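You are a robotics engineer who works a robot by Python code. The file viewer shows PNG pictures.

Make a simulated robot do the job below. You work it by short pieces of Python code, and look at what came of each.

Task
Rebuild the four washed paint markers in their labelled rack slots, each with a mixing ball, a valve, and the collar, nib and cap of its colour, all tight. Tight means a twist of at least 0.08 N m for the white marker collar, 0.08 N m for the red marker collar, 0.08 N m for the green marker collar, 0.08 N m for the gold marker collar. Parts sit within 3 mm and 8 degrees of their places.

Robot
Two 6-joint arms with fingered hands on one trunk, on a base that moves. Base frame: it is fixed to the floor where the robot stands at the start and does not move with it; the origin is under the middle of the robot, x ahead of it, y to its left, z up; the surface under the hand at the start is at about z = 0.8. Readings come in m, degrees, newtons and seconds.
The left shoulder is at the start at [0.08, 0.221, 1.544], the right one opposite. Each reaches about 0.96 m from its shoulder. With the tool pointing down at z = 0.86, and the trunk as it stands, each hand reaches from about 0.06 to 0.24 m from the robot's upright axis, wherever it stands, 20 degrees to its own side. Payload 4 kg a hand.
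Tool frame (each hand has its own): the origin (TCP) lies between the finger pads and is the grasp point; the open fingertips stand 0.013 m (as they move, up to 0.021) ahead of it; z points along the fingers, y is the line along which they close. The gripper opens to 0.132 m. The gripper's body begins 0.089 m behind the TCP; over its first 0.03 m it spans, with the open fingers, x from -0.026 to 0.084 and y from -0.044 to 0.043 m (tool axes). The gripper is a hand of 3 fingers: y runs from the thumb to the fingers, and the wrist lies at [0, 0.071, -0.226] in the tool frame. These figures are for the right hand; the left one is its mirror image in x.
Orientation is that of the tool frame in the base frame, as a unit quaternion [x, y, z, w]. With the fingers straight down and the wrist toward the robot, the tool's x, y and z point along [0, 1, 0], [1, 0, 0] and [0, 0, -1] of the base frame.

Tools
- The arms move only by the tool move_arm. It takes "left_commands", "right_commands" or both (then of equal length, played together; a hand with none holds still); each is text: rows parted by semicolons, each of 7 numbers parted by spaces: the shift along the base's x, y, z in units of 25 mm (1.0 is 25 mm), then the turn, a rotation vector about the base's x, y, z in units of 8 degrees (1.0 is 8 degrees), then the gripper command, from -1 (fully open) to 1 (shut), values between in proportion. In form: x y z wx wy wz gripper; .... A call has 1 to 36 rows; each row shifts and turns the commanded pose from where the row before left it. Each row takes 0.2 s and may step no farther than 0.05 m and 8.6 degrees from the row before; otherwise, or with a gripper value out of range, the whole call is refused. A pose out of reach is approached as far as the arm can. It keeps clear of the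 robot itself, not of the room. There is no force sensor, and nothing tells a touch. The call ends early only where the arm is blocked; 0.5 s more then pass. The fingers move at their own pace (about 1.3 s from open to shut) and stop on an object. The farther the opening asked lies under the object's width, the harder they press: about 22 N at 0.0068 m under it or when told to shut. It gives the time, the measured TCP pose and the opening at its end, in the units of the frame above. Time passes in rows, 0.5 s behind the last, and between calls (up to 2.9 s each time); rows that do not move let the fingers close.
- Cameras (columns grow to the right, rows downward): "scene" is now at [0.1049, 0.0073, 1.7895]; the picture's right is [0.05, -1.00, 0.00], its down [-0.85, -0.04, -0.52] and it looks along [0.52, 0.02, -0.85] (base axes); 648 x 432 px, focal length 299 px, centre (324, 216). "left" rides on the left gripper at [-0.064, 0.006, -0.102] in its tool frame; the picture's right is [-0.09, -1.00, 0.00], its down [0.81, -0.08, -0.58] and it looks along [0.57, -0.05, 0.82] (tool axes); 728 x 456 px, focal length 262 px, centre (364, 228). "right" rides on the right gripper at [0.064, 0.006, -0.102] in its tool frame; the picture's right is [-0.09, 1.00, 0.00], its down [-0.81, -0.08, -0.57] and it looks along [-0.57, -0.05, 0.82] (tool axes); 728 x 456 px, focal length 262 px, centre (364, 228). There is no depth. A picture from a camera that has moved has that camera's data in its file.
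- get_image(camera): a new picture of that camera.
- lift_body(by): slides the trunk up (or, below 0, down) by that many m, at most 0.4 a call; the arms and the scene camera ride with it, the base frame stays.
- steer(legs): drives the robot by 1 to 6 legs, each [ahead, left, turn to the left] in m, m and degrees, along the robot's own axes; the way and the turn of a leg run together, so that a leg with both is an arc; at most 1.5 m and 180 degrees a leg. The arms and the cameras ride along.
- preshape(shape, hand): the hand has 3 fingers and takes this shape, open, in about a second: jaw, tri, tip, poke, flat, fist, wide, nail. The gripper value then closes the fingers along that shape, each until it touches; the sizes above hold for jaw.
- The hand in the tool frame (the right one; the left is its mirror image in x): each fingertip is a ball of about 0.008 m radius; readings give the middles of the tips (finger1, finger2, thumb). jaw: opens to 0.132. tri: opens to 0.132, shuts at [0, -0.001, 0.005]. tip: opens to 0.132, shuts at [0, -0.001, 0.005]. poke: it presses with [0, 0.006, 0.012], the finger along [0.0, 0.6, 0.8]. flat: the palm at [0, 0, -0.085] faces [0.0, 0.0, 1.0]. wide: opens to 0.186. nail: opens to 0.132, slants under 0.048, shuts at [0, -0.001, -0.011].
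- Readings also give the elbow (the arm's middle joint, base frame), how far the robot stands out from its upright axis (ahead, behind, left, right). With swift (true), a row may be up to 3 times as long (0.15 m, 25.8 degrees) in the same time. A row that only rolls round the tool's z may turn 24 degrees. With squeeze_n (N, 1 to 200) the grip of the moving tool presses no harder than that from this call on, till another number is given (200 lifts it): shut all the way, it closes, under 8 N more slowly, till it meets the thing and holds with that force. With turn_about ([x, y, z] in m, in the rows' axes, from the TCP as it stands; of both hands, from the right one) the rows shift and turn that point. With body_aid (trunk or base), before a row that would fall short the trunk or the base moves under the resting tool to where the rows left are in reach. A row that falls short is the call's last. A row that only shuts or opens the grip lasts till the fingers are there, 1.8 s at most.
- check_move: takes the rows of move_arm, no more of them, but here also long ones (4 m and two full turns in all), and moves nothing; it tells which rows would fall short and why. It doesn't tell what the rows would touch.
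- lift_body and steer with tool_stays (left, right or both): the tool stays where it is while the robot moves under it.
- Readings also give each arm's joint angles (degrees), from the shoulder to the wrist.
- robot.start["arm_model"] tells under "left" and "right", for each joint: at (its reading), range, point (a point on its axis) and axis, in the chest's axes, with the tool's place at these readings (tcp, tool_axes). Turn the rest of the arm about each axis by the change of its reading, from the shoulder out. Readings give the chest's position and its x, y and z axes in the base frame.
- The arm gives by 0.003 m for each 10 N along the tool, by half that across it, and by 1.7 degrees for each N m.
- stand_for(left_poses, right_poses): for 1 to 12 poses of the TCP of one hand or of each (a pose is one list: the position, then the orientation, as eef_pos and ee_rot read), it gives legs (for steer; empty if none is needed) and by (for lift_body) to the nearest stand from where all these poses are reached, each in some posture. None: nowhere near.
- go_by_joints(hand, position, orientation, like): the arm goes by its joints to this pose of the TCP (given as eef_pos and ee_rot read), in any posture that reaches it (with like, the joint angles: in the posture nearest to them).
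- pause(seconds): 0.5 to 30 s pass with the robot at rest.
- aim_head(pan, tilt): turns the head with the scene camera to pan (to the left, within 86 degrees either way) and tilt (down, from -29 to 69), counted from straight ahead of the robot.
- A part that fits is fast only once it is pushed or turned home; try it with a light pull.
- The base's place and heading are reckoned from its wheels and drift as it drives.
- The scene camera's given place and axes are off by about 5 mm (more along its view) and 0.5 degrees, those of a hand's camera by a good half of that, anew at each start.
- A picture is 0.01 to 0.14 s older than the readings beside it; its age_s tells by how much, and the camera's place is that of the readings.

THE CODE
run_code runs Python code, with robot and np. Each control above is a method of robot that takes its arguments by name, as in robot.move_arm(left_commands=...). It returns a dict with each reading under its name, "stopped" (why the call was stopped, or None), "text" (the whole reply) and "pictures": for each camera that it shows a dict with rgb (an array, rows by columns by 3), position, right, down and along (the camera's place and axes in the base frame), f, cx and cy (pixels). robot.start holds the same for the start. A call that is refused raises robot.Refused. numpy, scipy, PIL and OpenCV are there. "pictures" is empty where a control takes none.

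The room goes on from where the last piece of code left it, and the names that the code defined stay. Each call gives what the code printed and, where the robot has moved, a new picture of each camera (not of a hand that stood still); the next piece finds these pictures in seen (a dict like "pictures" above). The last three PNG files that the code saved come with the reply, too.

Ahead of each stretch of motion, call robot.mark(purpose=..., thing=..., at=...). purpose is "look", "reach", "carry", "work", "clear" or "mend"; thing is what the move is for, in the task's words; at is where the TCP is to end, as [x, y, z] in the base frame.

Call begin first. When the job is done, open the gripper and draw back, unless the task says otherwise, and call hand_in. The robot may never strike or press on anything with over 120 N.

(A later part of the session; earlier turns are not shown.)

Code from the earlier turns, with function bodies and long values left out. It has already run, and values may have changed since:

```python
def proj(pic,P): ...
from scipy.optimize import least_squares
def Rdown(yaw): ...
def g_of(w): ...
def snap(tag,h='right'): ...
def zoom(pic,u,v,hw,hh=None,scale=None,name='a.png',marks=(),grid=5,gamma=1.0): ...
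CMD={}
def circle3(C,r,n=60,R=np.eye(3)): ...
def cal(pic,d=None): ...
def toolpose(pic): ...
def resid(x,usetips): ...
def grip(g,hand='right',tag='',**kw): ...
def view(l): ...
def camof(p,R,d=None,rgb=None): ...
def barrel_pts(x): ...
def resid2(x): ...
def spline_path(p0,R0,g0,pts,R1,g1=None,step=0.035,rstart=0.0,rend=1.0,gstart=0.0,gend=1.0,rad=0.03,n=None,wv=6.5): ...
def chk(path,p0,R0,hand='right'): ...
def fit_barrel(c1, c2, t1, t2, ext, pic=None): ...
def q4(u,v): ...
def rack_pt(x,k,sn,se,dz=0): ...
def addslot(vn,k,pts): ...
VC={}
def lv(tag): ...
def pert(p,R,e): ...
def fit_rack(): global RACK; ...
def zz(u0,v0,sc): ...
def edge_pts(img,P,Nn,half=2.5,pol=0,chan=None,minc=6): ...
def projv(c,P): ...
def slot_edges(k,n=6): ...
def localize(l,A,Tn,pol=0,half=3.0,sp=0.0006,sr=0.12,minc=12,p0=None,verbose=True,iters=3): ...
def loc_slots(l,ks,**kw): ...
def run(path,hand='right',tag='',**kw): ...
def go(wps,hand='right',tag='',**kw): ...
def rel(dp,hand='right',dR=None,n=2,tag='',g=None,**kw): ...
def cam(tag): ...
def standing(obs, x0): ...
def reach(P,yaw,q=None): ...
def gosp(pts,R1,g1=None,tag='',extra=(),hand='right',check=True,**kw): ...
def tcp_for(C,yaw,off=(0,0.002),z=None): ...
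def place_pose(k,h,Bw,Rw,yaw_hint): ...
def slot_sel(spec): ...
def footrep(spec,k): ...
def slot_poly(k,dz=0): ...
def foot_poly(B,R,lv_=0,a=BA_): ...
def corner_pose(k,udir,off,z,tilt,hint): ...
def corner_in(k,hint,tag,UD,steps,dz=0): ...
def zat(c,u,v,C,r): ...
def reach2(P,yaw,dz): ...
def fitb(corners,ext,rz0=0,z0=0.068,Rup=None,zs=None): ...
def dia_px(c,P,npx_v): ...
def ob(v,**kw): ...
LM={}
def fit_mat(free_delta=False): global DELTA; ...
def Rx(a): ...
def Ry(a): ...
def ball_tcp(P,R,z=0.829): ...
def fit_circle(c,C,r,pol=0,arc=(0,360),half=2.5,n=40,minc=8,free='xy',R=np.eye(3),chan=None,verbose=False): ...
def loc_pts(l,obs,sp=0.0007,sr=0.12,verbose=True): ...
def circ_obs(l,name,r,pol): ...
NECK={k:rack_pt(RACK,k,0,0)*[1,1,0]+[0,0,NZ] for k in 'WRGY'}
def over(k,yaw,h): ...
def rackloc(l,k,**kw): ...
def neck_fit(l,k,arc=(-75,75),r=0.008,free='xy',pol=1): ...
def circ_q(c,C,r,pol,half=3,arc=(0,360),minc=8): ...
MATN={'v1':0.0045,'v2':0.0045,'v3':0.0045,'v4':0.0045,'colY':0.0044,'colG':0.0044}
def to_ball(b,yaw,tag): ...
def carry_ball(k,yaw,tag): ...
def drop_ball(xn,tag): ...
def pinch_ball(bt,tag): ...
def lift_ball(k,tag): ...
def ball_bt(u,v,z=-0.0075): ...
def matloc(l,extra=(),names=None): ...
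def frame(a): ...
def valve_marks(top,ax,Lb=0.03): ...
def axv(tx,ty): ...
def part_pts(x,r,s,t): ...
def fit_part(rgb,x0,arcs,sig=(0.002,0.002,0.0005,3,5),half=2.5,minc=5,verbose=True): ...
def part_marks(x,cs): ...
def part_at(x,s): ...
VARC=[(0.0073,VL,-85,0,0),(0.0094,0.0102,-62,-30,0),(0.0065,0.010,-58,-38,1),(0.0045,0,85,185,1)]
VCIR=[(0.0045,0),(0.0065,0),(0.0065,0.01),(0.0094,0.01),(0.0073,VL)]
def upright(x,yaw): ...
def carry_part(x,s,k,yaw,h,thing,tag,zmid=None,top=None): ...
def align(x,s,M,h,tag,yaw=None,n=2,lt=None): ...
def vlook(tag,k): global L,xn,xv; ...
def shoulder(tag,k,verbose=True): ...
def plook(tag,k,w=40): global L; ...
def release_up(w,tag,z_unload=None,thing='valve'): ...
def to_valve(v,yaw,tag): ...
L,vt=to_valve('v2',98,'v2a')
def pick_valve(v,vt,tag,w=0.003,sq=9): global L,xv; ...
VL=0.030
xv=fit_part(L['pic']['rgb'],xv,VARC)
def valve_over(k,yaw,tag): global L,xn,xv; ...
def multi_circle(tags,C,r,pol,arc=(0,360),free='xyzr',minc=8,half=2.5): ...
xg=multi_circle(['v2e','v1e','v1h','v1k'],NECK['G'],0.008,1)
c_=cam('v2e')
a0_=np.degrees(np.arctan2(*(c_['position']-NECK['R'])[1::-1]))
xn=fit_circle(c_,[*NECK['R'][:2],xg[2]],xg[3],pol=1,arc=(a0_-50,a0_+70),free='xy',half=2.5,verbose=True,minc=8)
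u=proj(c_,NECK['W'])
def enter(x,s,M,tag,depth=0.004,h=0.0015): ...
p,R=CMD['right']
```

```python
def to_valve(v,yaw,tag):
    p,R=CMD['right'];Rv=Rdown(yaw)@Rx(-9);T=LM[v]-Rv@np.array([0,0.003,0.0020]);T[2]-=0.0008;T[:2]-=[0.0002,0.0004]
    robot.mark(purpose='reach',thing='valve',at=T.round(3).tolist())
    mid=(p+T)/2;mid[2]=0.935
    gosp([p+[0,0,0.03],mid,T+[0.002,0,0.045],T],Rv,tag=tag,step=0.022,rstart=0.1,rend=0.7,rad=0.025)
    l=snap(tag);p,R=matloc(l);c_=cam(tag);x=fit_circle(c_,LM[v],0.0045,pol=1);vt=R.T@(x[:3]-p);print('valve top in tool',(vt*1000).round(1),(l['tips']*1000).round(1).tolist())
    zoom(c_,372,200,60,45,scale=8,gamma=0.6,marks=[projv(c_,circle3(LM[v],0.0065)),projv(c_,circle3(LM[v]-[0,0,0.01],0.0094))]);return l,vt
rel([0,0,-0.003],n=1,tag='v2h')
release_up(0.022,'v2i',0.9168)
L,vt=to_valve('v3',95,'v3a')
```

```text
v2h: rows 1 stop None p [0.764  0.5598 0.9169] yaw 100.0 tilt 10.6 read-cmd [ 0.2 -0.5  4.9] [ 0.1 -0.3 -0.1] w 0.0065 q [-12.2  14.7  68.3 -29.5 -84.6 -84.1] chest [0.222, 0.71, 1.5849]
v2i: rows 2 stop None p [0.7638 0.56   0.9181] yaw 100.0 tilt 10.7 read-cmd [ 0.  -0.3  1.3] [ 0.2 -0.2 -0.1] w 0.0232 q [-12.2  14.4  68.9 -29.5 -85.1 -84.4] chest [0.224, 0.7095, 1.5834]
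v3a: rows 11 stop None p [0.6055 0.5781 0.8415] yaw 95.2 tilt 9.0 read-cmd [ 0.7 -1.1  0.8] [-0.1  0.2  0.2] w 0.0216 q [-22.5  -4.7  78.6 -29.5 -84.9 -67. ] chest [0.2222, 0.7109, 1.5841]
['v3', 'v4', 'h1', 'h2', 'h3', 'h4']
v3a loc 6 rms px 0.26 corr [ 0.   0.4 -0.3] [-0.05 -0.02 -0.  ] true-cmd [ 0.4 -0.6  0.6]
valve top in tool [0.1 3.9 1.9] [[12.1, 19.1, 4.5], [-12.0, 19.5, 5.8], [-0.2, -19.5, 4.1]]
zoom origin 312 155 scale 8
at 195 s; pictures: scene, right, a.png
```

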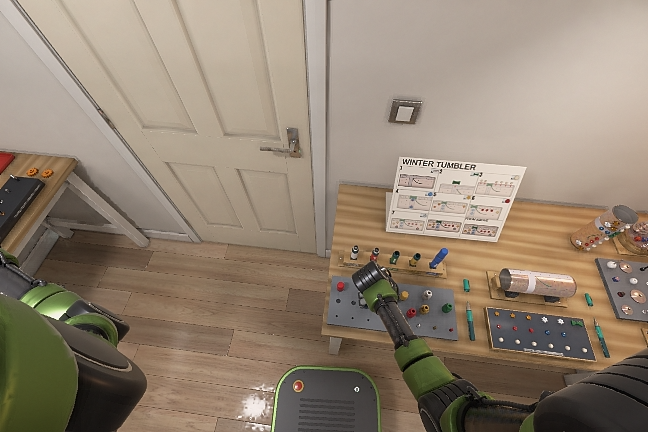

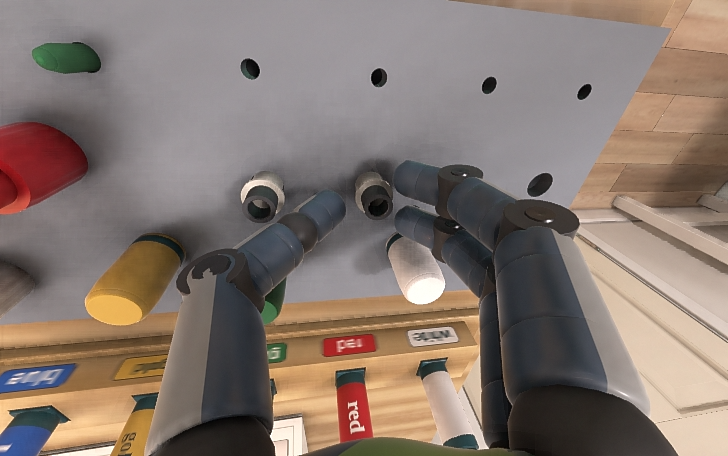

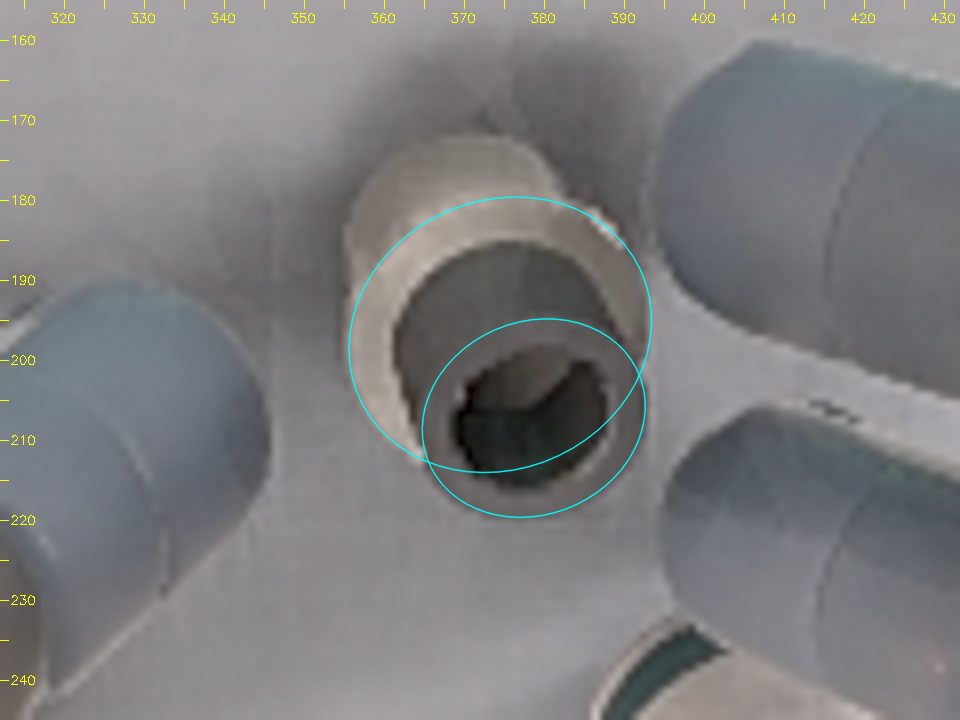

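```python
def pick_valve(v,vt,tag,w=0.003,sq=9):
    global L,xv
    p,R=CMD['right'];d=R@(vt-np.array([0,0.0033,0.0018]));print('adj',(d*1000).round(1))
    go([dict(p=p+d,g=g_of(0.012),n=1),dict(g=g_of(w),n=1,gnow=True),dict(n=1)],tag=tag+'c',squeeze_n=sq)
    l=snap(tag+'c');print((l['tips']*1000).round(1).tolist())
    x=fit_part(l['pic']['rgb'],[0,0.0033,0.0024,0,-9],[(0.0073,0.0243,-85,0,0)]+VARC[1:])
    MATN.pop(v,None)
    robot.mark(purpose='carry',thing='valve',at=(CMD['right'][0]+[0,0,0.02]).round(3).tolist())
    rel([0,0,0.022],n=3,tag=tag+'d');L=snap(tag+'d');print((L['tips']*1000).round(1).tolist());xv=fit_part(L['pic']['rgb'],x,VARC)
    zoom(L['pic'],372,190,35,35,scale=12,gamma=0.6,marks=part_marks(xv,VCIR))
pick_valve('v3',vt,'v3')
```

```text
adj [-0.2  0.6 -0. ]
v3c: rows 3 stop None p [0.6054 0.5786 0.8417] yaw 95.2 tilt 9.0 read-cmd [ 0.8 -1.2  1. ] [-0.   0.1  0.2] w 0.0075 q [-22.6  -4.7  78.6 -29.5 -84.9 -66.9] chest [0.2221, 0.7109, 1.5841]
[[11.7, 10.0, 5.3], [-11.7, 9.2, 5.5], [0.5, -10.5, 3.0]]
part top [-0.5  4.1  3.2] tilt [  1.1 -11.7] n [11, 5, 3, 13] rms 0.23
v3d: rows 3 stop None p [0.6047 0.579  0.8631] yaw 95.2 tilt 9.0 read-cmd [ 0.1 -0.8  0.4] [-0.   0.1  0.2] w 0.0072 q [-22.8  -5.8  83.7 -29.3 -88.4 -68.7] chest [0.222, 0.7109, 1.5841]
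[[11.7, 10.0, 5.3], [-11.7, 9.2, 5.5], [0.5, -10.5, 3.0]]
part top [-0.7  4.   3.5] tilt [  0.9 -11.1] n [12, 5, 3, 13] rms 0.24
zoom origin 337 155 scale 12
at 198 s; pictures: scene, right, a.png
```

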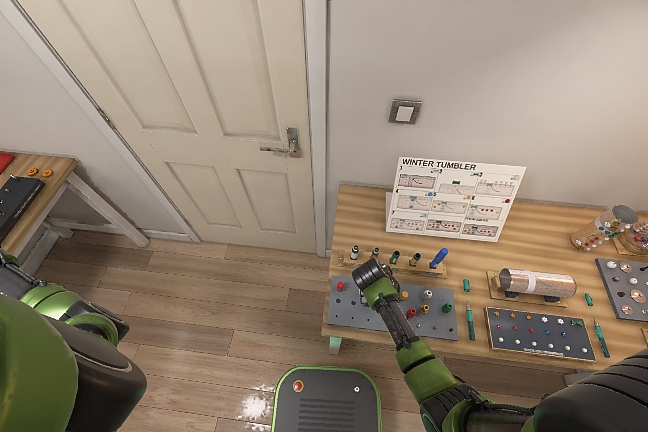

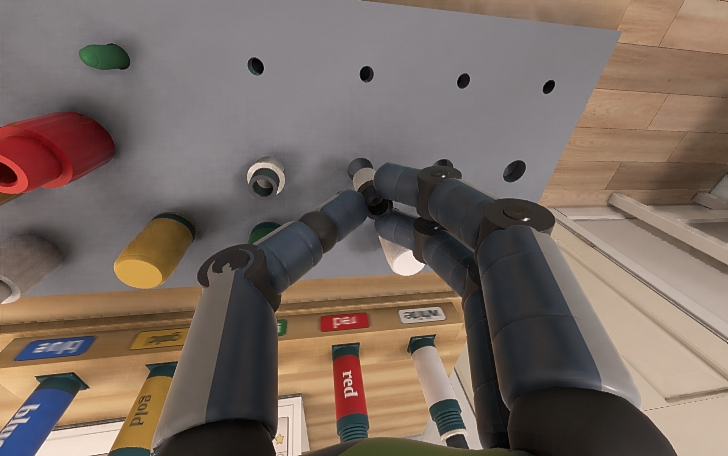

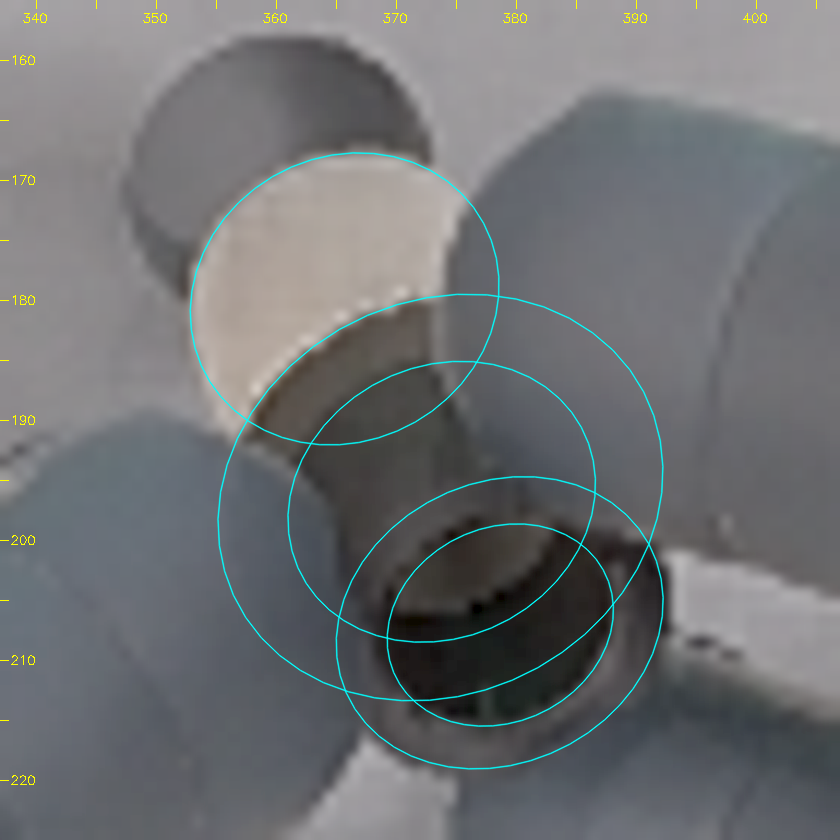

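```python
def vfit(l,x):
    x=x.copy();x[0]+= (x[2]-0.0022)*0.6;x[2]=0.0022
    return fit_part(l['pic']['rgb'],x,VARC,sig=(0.002,0.002,0.0002,3,5))
def mouth_fit(tag,k):
    c_=cam(tag);a0_=np.degrees(np.arctan2(*(c_['position']-NECK[k])[1::-1]))
    return fit_circle(c_,NECK[k],0.0083,pol=1,arc=(a0_-50,a0_+75),free='xy',half=2.5,verbose=True,minc=8)
def valve_over(k,yaw,tag):
    global L,xv,xn
    xv=vfit(L,xv);L=carry_part(xv,VL,k,yaw,0.006,'valve',tag)
    xv=vfit(L,xv);xn=mouth_fit(tag,k)
    c_=cam(tag);zoom(c_,372,185,40,40,scale=11,gamma=0.6,marks=part_marks(xv,VCIR[-1:])+[projv(c_,circle3(xn[:3],xn[3]))])
    p,R=VC[tag];print('foot-mouth',((p+R@part_at(xv,VL)-xn[:3])*1000).round(1),(R@axv(*xv[3:])).round(3),'true-cmd',((p-CMD['right'][0])*1000).round(1));shoulder(tag,k)
valve_over('G',98,'v3e')
```

```text
part top [0.1 4.  2.3] tilt [  0.3 -10.8] n [12, 5, 3, 13] rms 0.28
v3e: rows 12 stop None p [0.7589 0.4904 0.9447] yaw 97.9 tilt 10.9 read-cmd [-0.4 -0.6  2.7] [ 0.1  0.1 -0.2] w 0.0069 q [ -3.7  11.5  77.3 -29.  -86.7 -92.9] chest [0.2229, 0.7103, 1.5838]
[[ 0.012   0.0097  0.0059]
 [-0.0117  0.0092  0.0055]
 [ 0.0005 -0.0105  0.003 ]]
v3e loc n 21 of 24 rms px 0.44 corr mm [-0.   0.5  0.2] [ 0.02  0.   -0.  ]
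part top [0.4 3.9 2.3] tilt [ -0.3 -11.5] n [12, 5, 3, 13] rms 0.27
circle [0.759  0.4956 0.9045 0.0083] n 33 rms 0.23
zoom origin 332 145 scale 11
foot-mouth [-0.5 -0.7  8.7] [ 0.01 -0.01 -1.  ] true-cmd [-0.2  0.1  2.7]
shoulder off [-1.  1.]
at 201 s; pictures: scene, right, a.png
```

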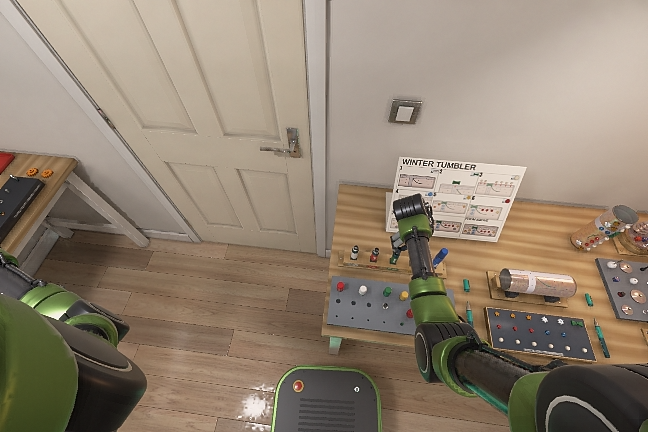

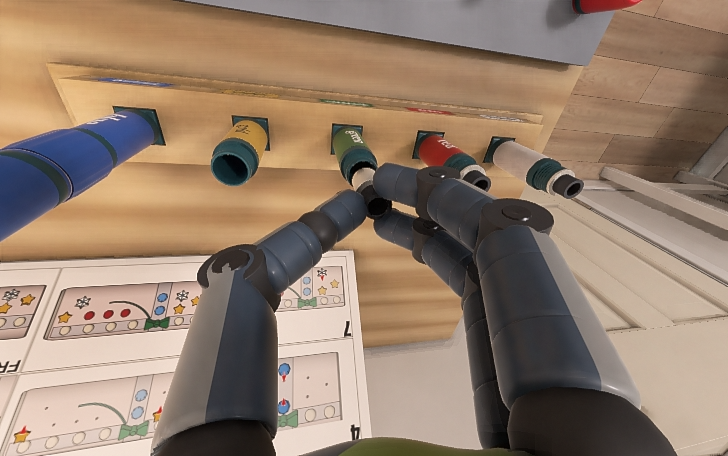

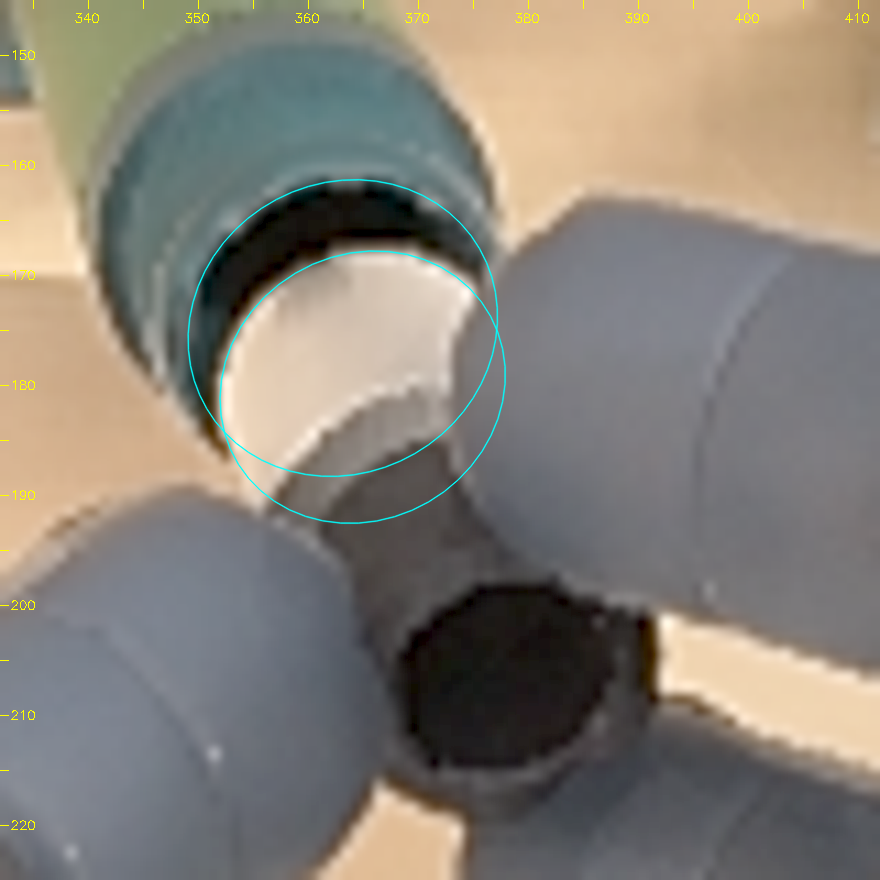

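```python
def enter(x,s,M,tag,depth=0.004,h=0.0015):
    pv,Rv=VC[L['tag']];pc,Rc=CMD['right'];f=pv+Rv@part_at(x,s);d=np.array(M[:3])-f
    off=pv-pc;d[:2]+=0.5*off[:2];d[2]+=off[2]-0.0007
    print('shift',(d*1000).round(1))
    return go([dict(p=pc+d+[0,0,h],n=2),dict(p=pc+d-[0,0,depth],n=2)],tag=tag)
robot.mark(purpose='work',thing='valve',at=[0.759,0.491,0.917])
xn[:2]+=[0,-0.0002]
enter(xv,VL,xn,'v3f');vlook('v3f','G');shoulder('v3f','G')
```

```text
shift [ 0.5  0.5 -6.7]
v3f: rows 4 stop None p [0.7612 0.4919 0.9335] yaw 97.9 tilt 10.8 read-cmd [1.4 0.4 2.2] [-0.   0.  -0.2] w 0.0069 q [ -3.8  11.9  74.9 -29.1 -84.9 -91.8] chest [0.2228, 0.7104, 1.5838]
v3f loc n 22 of 24 rms px 0.62 corr mm [-0.4  0.3  0. ] [ 0.02  0.02 -0.01]
part top [0.1 3.8 2.7] tilt [ -0.2 -11.6] n [11, 5, 3, 13] rms 0.46
zoom origin 332 145 scale 11
foot-mouth [ 1.5  0.7 -4. ] [ 0.012 -0.013 -1.   ] true-cmd [1.1 0.7 1.2]
shoulder off [ 0.1 -0.1]
at 202 s; pictures: scene, right, a.png
```

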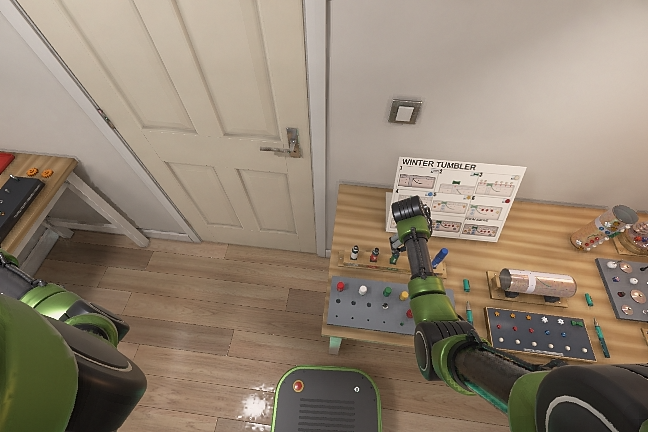

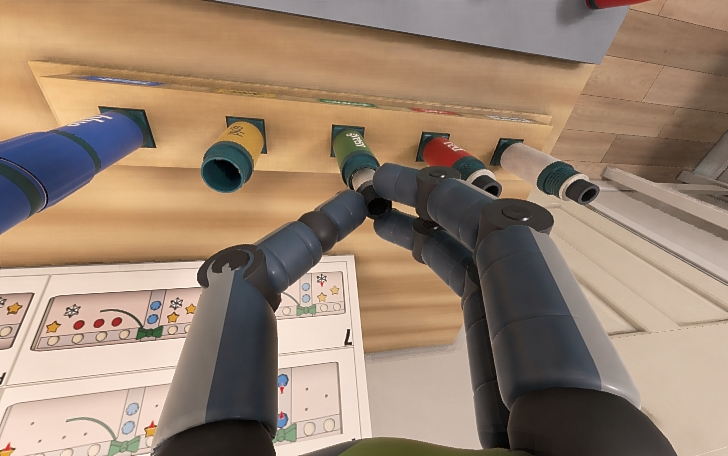

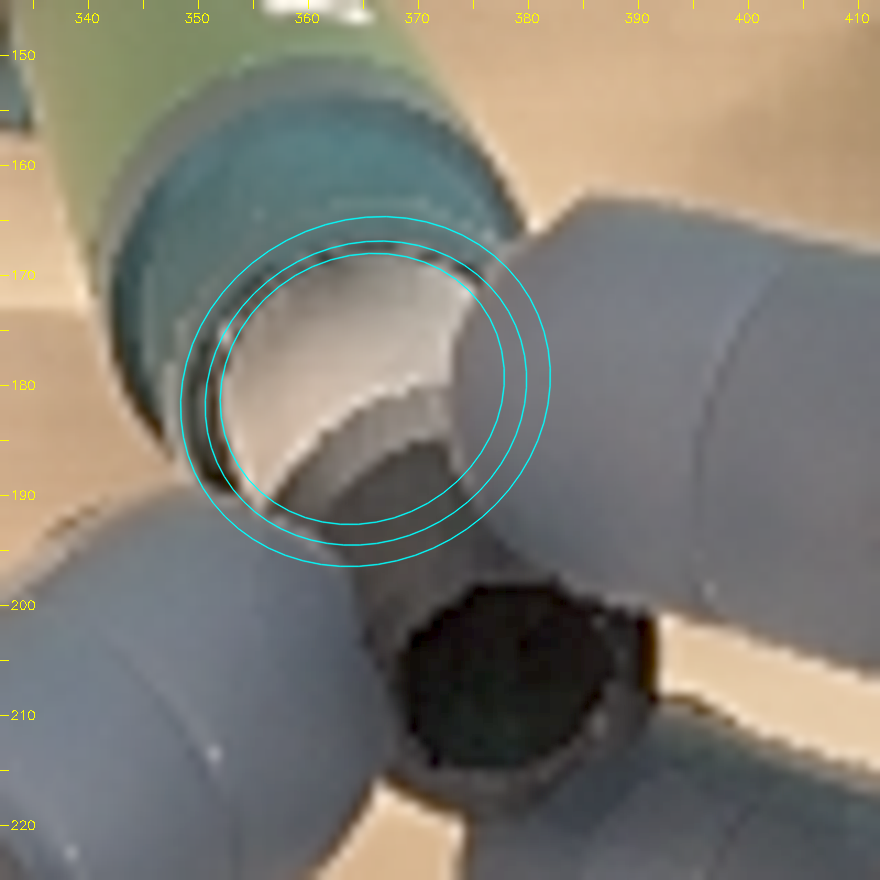

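```python
def seat_valve(k,tag,dxy):
    rel([dxy[0],dxy[1],-0.005],n=2,tag=tag+'g');l=snap(tag+'g');p,R=rackloc(l,k);e=p-CMD['right'][0];print('true-cmd',(e*1000).round(1))
    if e[2]>0.0025: zoom(l['pic'],372,180,40,40,scale=11,gamma=0.6);print('LOAD');return False
    p,R=CMD['right'];go([dict(p=[p[0],p[1],0.9130],n=3)],tag=tag+'h');plook(tag+'h',k);return True
seat_valve('G','v3',[-0.0009,-0.0005])
```

```text
v3g: rows 2 stop None p [0.7598 0.4905 0.9279] yaw 97.9 tilt 10.8 read-cmd [ 0.9 -0.5  1.6] [-0.   0.  -0.2] w 0.006 q [ -3.7  11.9  74.2 -29.2 -84.1 -91.5] chest [0.2228, 0.7104, 1.5838]
v3g loc n 23 of 24 rms px 0.49 corr mm [-1.   0.7 -0.1] [ 0.03  0.03 -0.  ]
true-cmd [0.7 0.1 1.8]
v3h: rows 3 stop None p [0.7598 0.4894 0.9168] yaw 98.0 tilt 10.8 read-cmd [ 0.9 -1.6  3.8] [-0.  -0.2 -0.1] w 0.006 q [ -3.6  12.2  71.7 -29.3 -82.2 -90.5] chest [0.2237, 0.7106, 1.5835]
v3h loc n 21 of 24 rms px 0.39 corr mm [-0.3  1.5 -0. ] [0.03 0.02 0.  ]
tcp [0.7595 0.4909 0.917 ] true-cmd [ 0.6 -0.1  4. ] [[11.4, 9.6, 4.8], [-11.7, 9.2, 5.5], [0.5, -10.5, 3.0]]
shoulder off [1.7 0.7]
zoom origin 332 140 scale 11
at 204 s; pictures: scene, right, a.png
```

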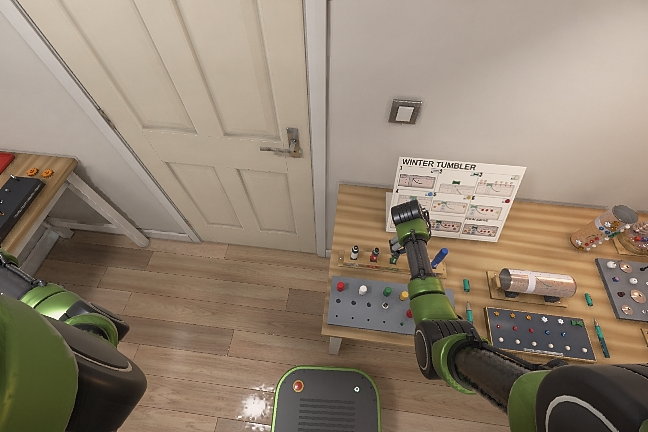

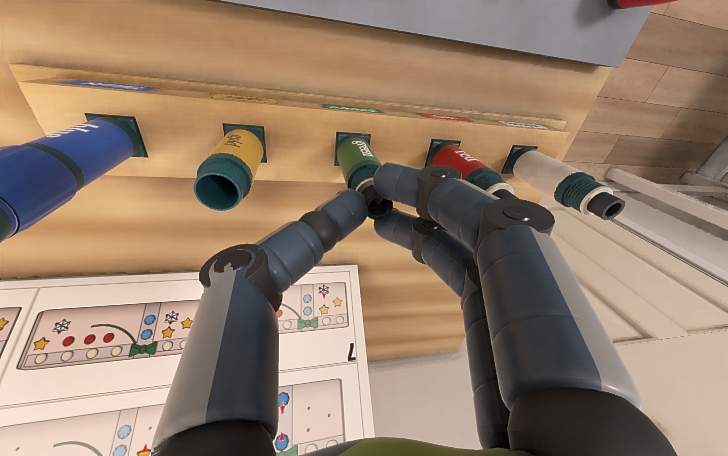

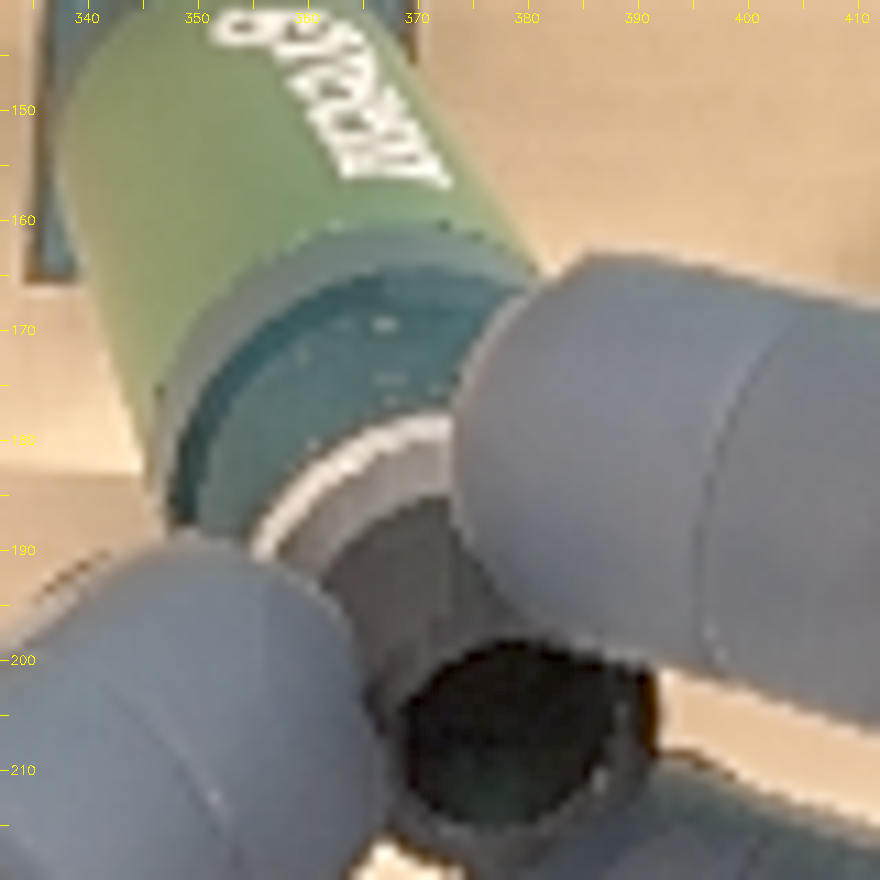

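```python
c_=cam('v3h');u=proj(c_,NECK['W']);zoom(c_,u[0],u[1],45,35,scale=10,gamma=0.7,name='b.png',marks=[projv(c_,circle3(NECK['W'],0.0094))])
release_up(0.022,'v3i',0.9165)
L,vt=to_valve('v4',128,'v4a')
```

```text
zoom origin 550 165 scale 10
v3i: rows 2 stop None p [0.7586 0.4907 0.918 ] yaw 97.9 tilt 10.8 read-cmd [-0.3 -0.3  1.5] [-0.   0.  -0.2] w 0.0228 q [ -3.7  12.1  72.2 -29.3 -82.6 -90.6] chest [0.2229, 0.7096, 1.5835]
v4a: rows 11 stop None p [0.6026 0.5276 0.8391] yaw 127.8 tilt 9.1 read-cmd [-0.  -0.5 -1.5] [ 0.   0.2 -0.2] w 0.0231 q [ -13.3  -10.2   83.7  -31.5  -63.3 -102.6] chest [0.2239, 0.7101, 1.5843]
['v4', 'h1', 'h3', 'h4']
v4a loc 4 rms px 0.33 corr [-0.4 -0.5 -0.1] [-0.06 -0.04 -0.03] true-cmd [ 0.1 -0.4 -1.2]
valve top in tool [-0.3  3.7  0.1] [[11.8, 17.7, 5.2], [-12.6, 19.0, 4.5], [-0.5, -19.7, 3.7]]
zoom origin 312 155 scale 8
at 208 s; pictures: scene, right, b.png, a.png
```

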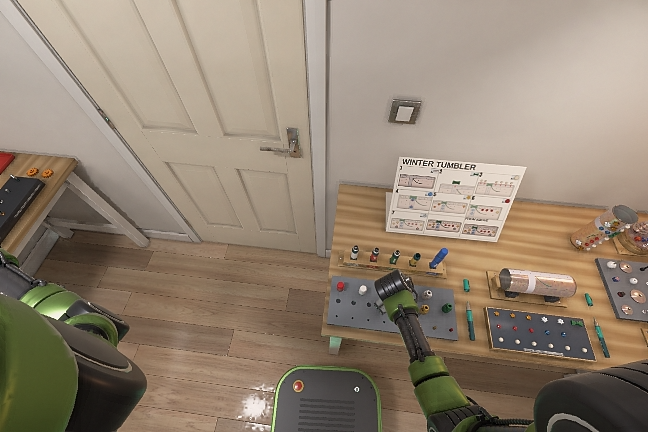

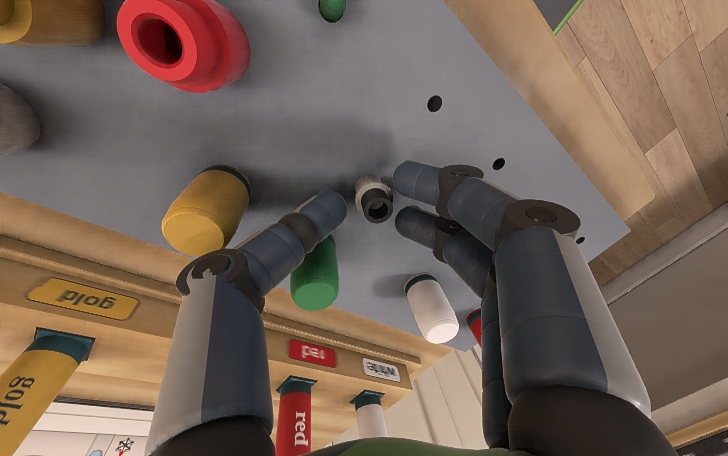

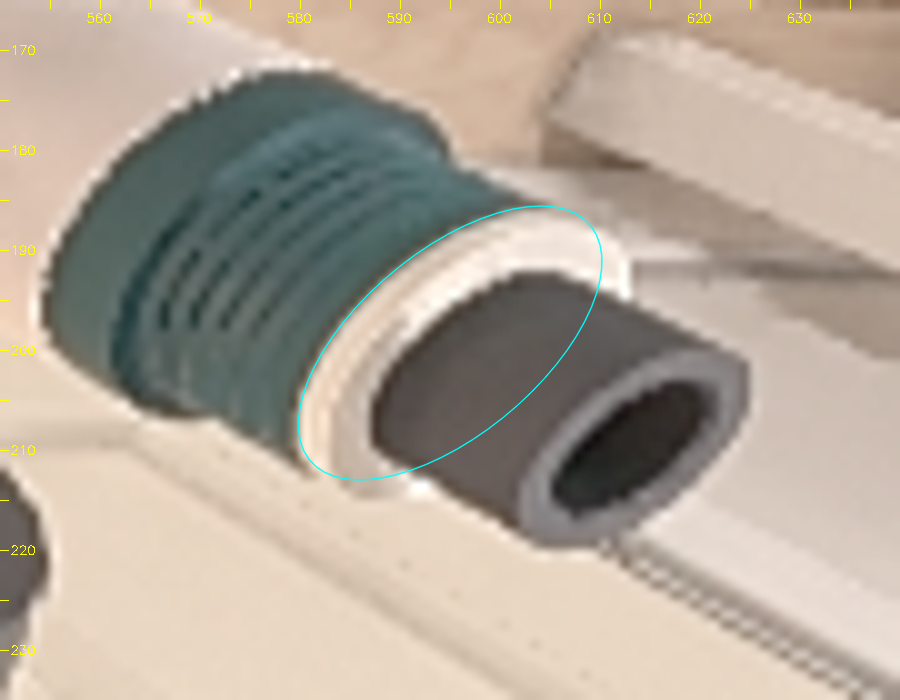

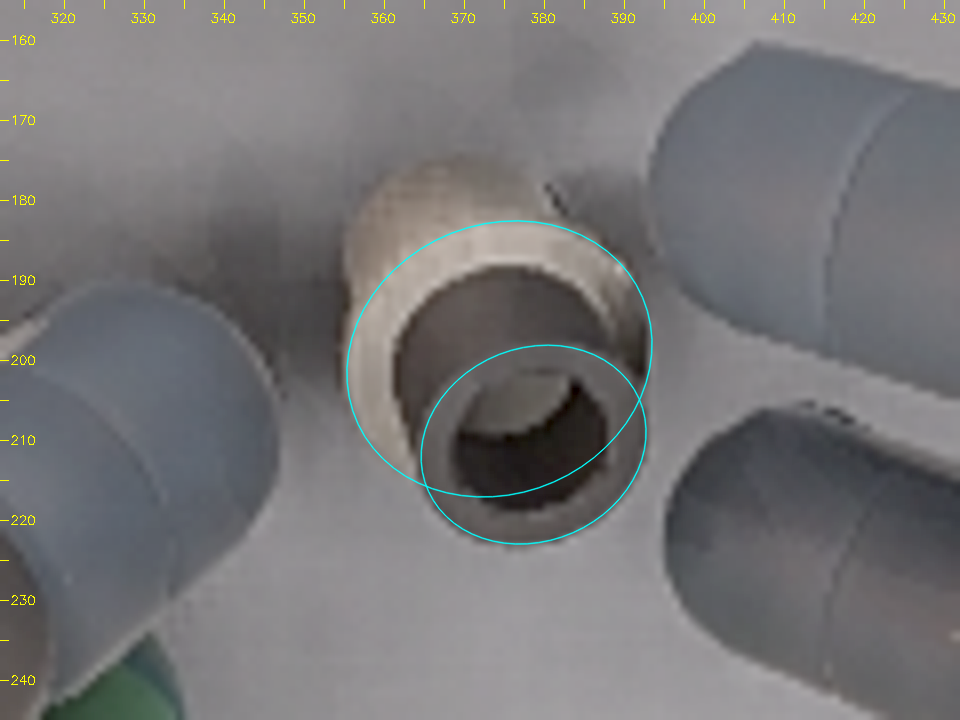

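```python
vt2=vt.copy();vt2[2]=0.0012
pick_valve('v4',vt2,'v4')
```

```text
adj [0.1 0.4 0.7]
v4c: rows 3 stop None p [0.6028 0.5277 0.8411] yaw 127.8 tilt 9.0 read-cmd [ 0.1 -0.8 -0.2] [-0.   0.1 -0.2] w 0.0065 q [ -13.4  -10.3   83.9  -31.5  -63.5 -102.6] chest [0.2238, 0.7101, 1.5843]
[[12.2, 10.4, 4.2], [-12.0, 9.8, 5.4], [-0.5, -8.2, 3.1]]
part top [-0.8  4.9  2.9] tilt [  0.7 -14.5] n [11, 5, 3, 13] rms 0.29
v4d: rows 3 stop None p [0.6038 0.5279 0.864 ] yaw 127.8 tilt 9.0 read-cmd [ 1.1 -0.6  0.7] [-0.   0.1 -0.2] w 0.0063 q [ -13.6  -11.6   89.2  -30.6  -66.9 -104.7] chest [0.2237, 0.7101, 1.5843]
[[12.2, 10.4, 4.2], [-12.0, 9.8, 5.4], [-0.5, -8.2, 3.1]]
part top [-0.9  4.9  2.8] tilt [  0.8 -12.9] n [12, 5, 3, 13] rms 0.31
zoom origin 337 155 scale 12
at 211 s; pictures: scene, right, a.png
```

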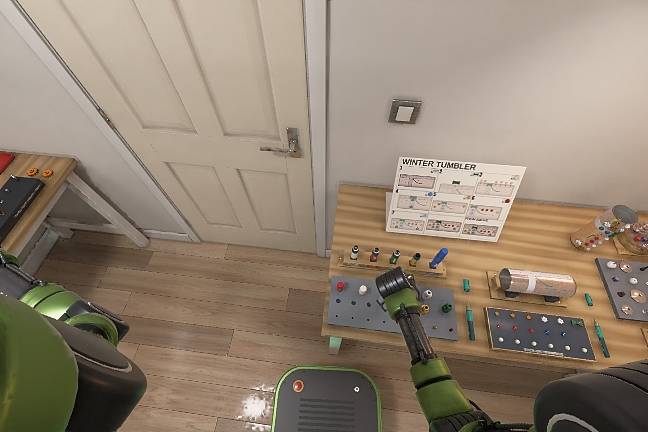

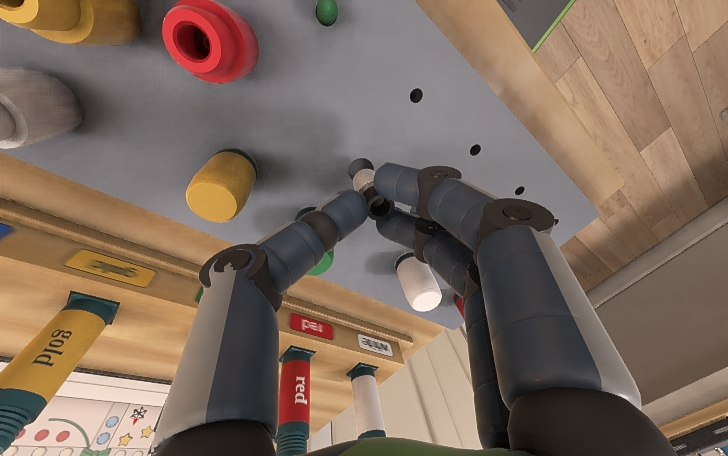

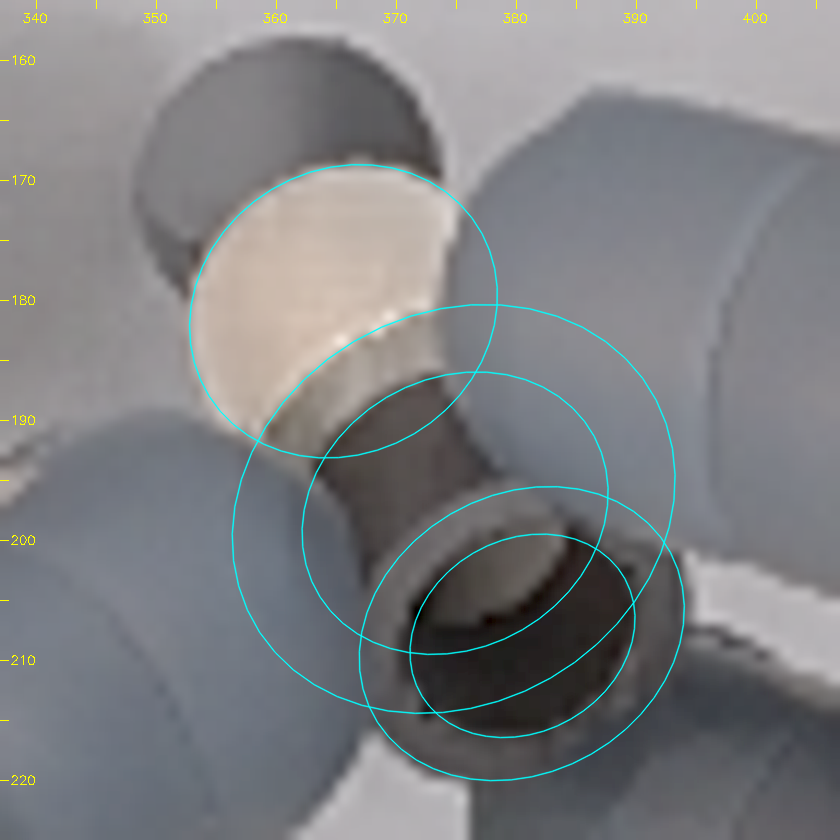

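```python
valve_over('Y',131,'v4e')
```

```text
part top [-0.5  4.8  2.2] tilt [  0.5 -12.7] n [12, 5, 3, 13] rms 0.31
v4e: rows 12 stop None p [0.7584 0.4225 0.9434] yaw 131.2 tilt 12.9 read-cmd [2.  1.2 1.8] [0.2 0.1 0.1] w 0.0061 q [   6.8   10.2   79.1  -18.7  -69.1 -134. ] chest [0.2236, 0.7101, 1.5843]
[[ 0.0122  0.0104  0.0042]
 [-0.012   0.0098  0.0054]
 [-0.0005 -0.0082  0.0031]]
v4e loc n 19 of 24 rms px 0.43 corr mm [-0.5  0.3 -0.1] [ 0.02  0.03 -0.01]
part top [-0.3  4.9  2.3] tilt [  0.3 -13.2] n [12, 5, 3, 13] rms 0.27
circle [0.7532 0.4261 0.9045 0.0083] n 36 rms 0.18
zoom origin 332 145 scale 11
foot-mouth [2.1 1.  7.2] [ 0.007 -0.001 -1.   ] true-cmd [2.  1.6 1.2]
shoulder off [-0.3 -0.3]
at 214 s; pictures: scene, right, a.png
```

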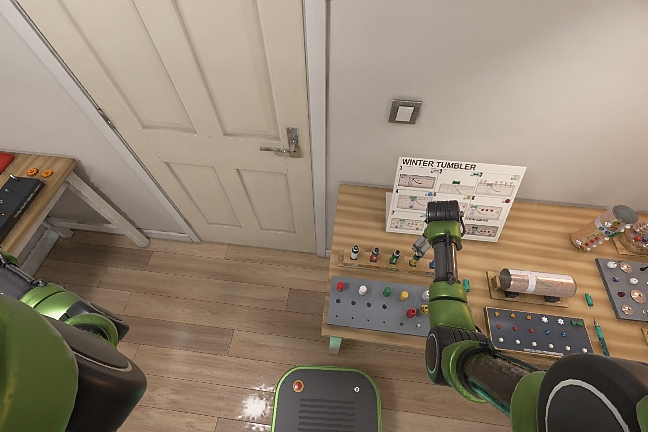

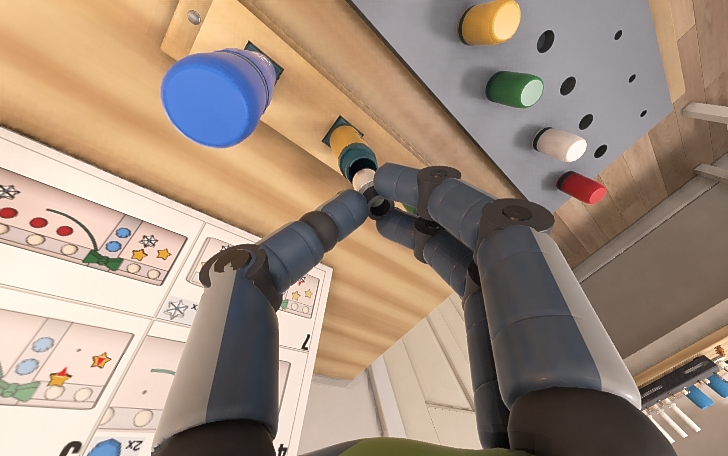

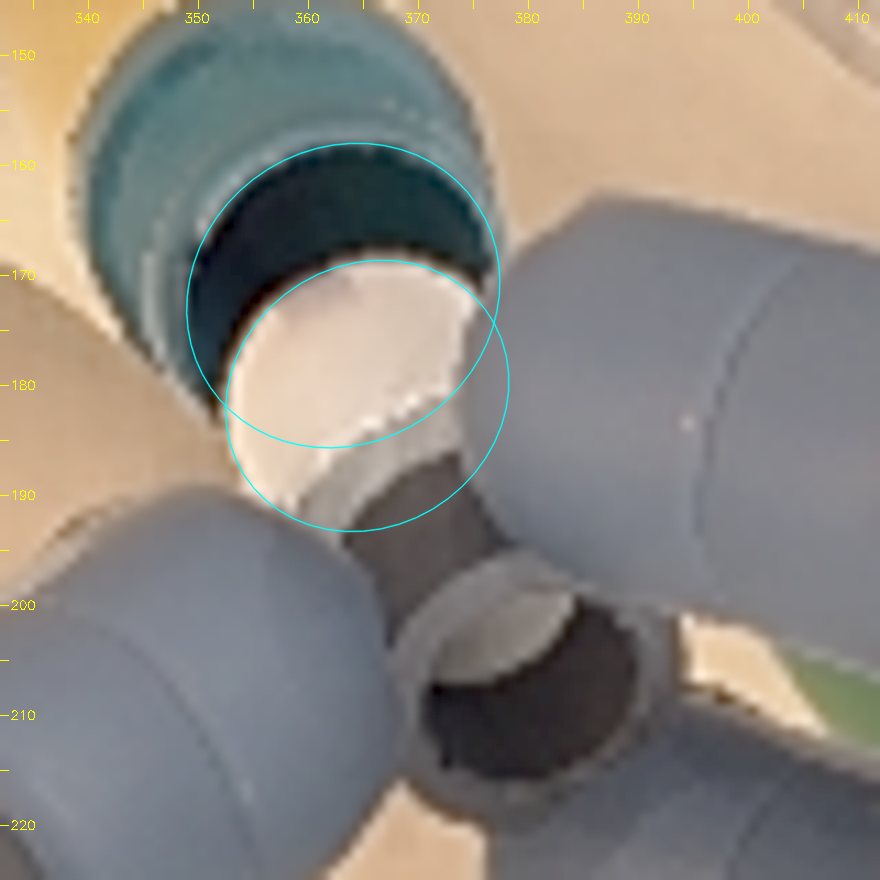

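```python
robot.mark(purpose='work',thing='valve',at=[0.757,0.421,0.917])
rel([-0.0009,-0.0002,-0.0052],n=2,tag='v4f');vlook('v4f','Y')
```

```text
v4f: rows 2 stop None p [0.7564 0.4212 0.9367] yaw 131.2 tilt 12.8 read-cmd [0.9 0.1 0.3] [0.1 0.1 0.1] w 0.0061 q [   7.     9.9   78.5  -18.9  -68.1 -133.8] chest [0.2233, 0.7102, 1.5843]
v4f loc n 21 of 24 rms px 0.36 corr mm [-0.  -0.   0.1] [-0.    0.    0.03]
part top [-0.5  4.9  2.5] tilt [  0.4 -13.3] n [12, 5, 3, 13] rms 0.25
zoom origin 332 145 scale 11
foot-mouth [0.5 0.1 0.6] [ 0.009 -0.006 -1.   ] true-cmd [1.1 0.9 0.1]
at 215 s; pictures: scene, right, a.png
```

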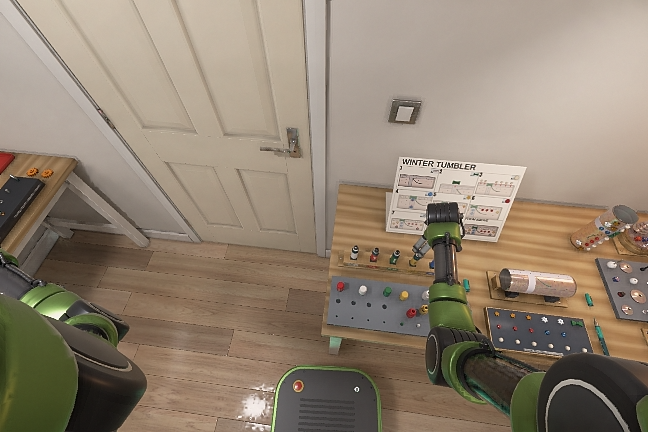

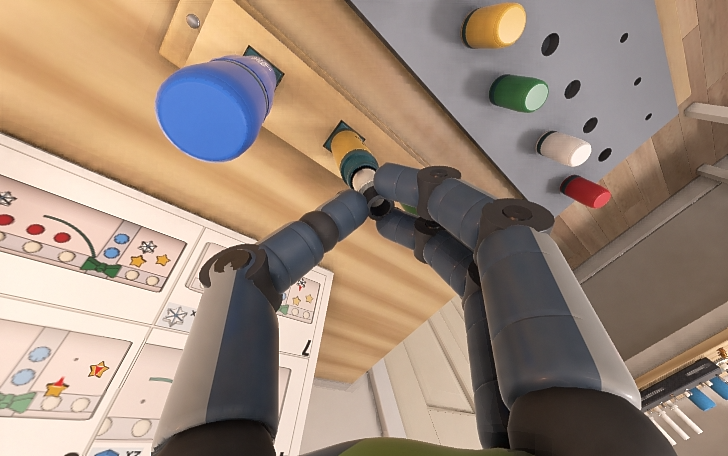

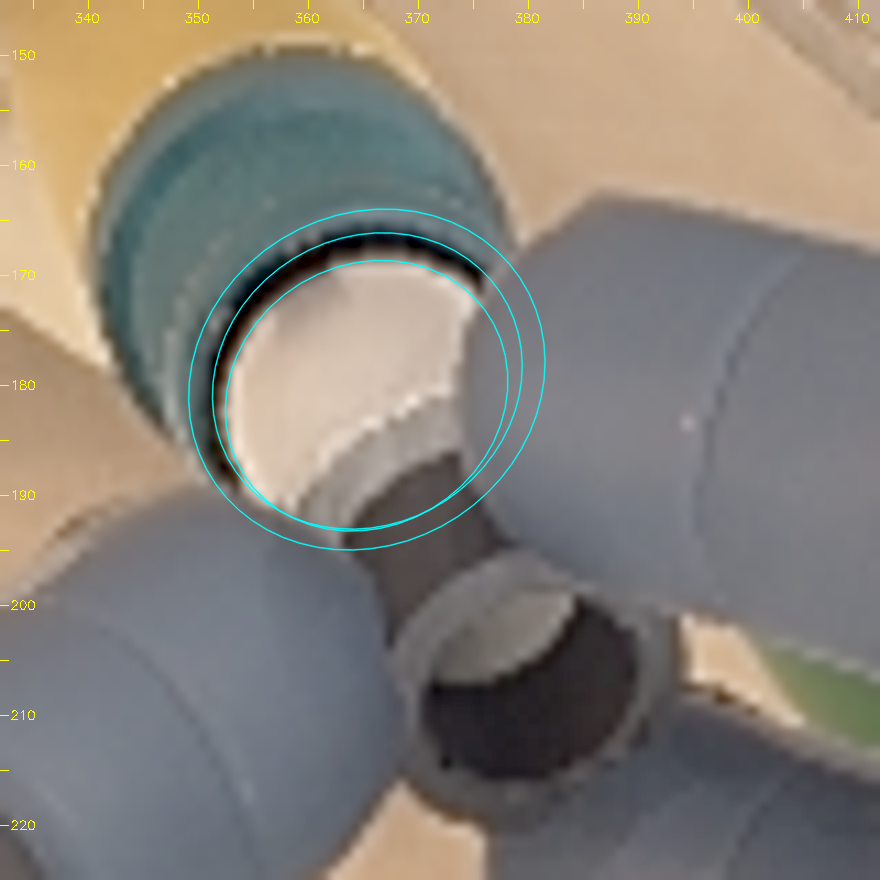

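```python
def seat_valve(k,tag,dxy,dz=-0.005):
    rel([dxy[0],dxy[1],dz],n=2,tag=tag+'g');l=snap(tag+'g');p,R=rackloc(l,k);e=p-CMD['right'][0];print('true-cmd',(e*1000).round(1))
    if e[2]>0.0022: zoom(l['pic'],372,180,40,40,scale=11,gamma=0.6);print('LOAD');return False
    p,R=CMD['right'];go([dict(p=[p[0],p[1],0.9130],n=3)],tag=tag+'h');plook(tag+'h',k);return True
seat_valve('Y','v4',[0.0001,0.0002],-0.007)
```

```text
v4g: rows 2 stop None p [0.7559 0.4221 0.9288] yaw 131.2 tilt 12.8 read-cmd [ 0.3  0.8 -0.6] [0.1 0.1 0.1] w 0.0061 q [   6.8   10.1   77.1  -19.1  -67.  -133.3] chest [0.2234, 0.7102, 1.5843]
v4g loc n 19 of 24 rms px 0.39 corr mm [-0.3  0.5  0.2] [0.02 0.02 0.01]
true-cmd [0.8 1.5 0.1]
v4h: rows 3 stop None p [0.7569 0.422  0.9166] yaw 131.1 tilt 12.8 read-cmd [1.3 0.7 3.6] [ 0.1  0.  -0. ] w 0.0061 q [   7.    10.7   73.7  -19.4  -64.4 -132.5] chest [0.2223, 0.709, 1.5839]
v4h loc n 21 of 24 rms px 0.56 corr mm [0.1 0.3 0.1] [ 0.01 -0.01  0.02]
tcp [0.7572 0.4221 0.9162] true-cmd [1.5 0.8 3.2] [[12.2, 10.4, 4.2], [-12.0, 9.8, 5.4], [-0.5, -8.2, 3.1]]
shoulder off [ 0.  -0.5]
zoom origin 332 140 scale 11
at 217 s; pictures: scene, right, a.png
```

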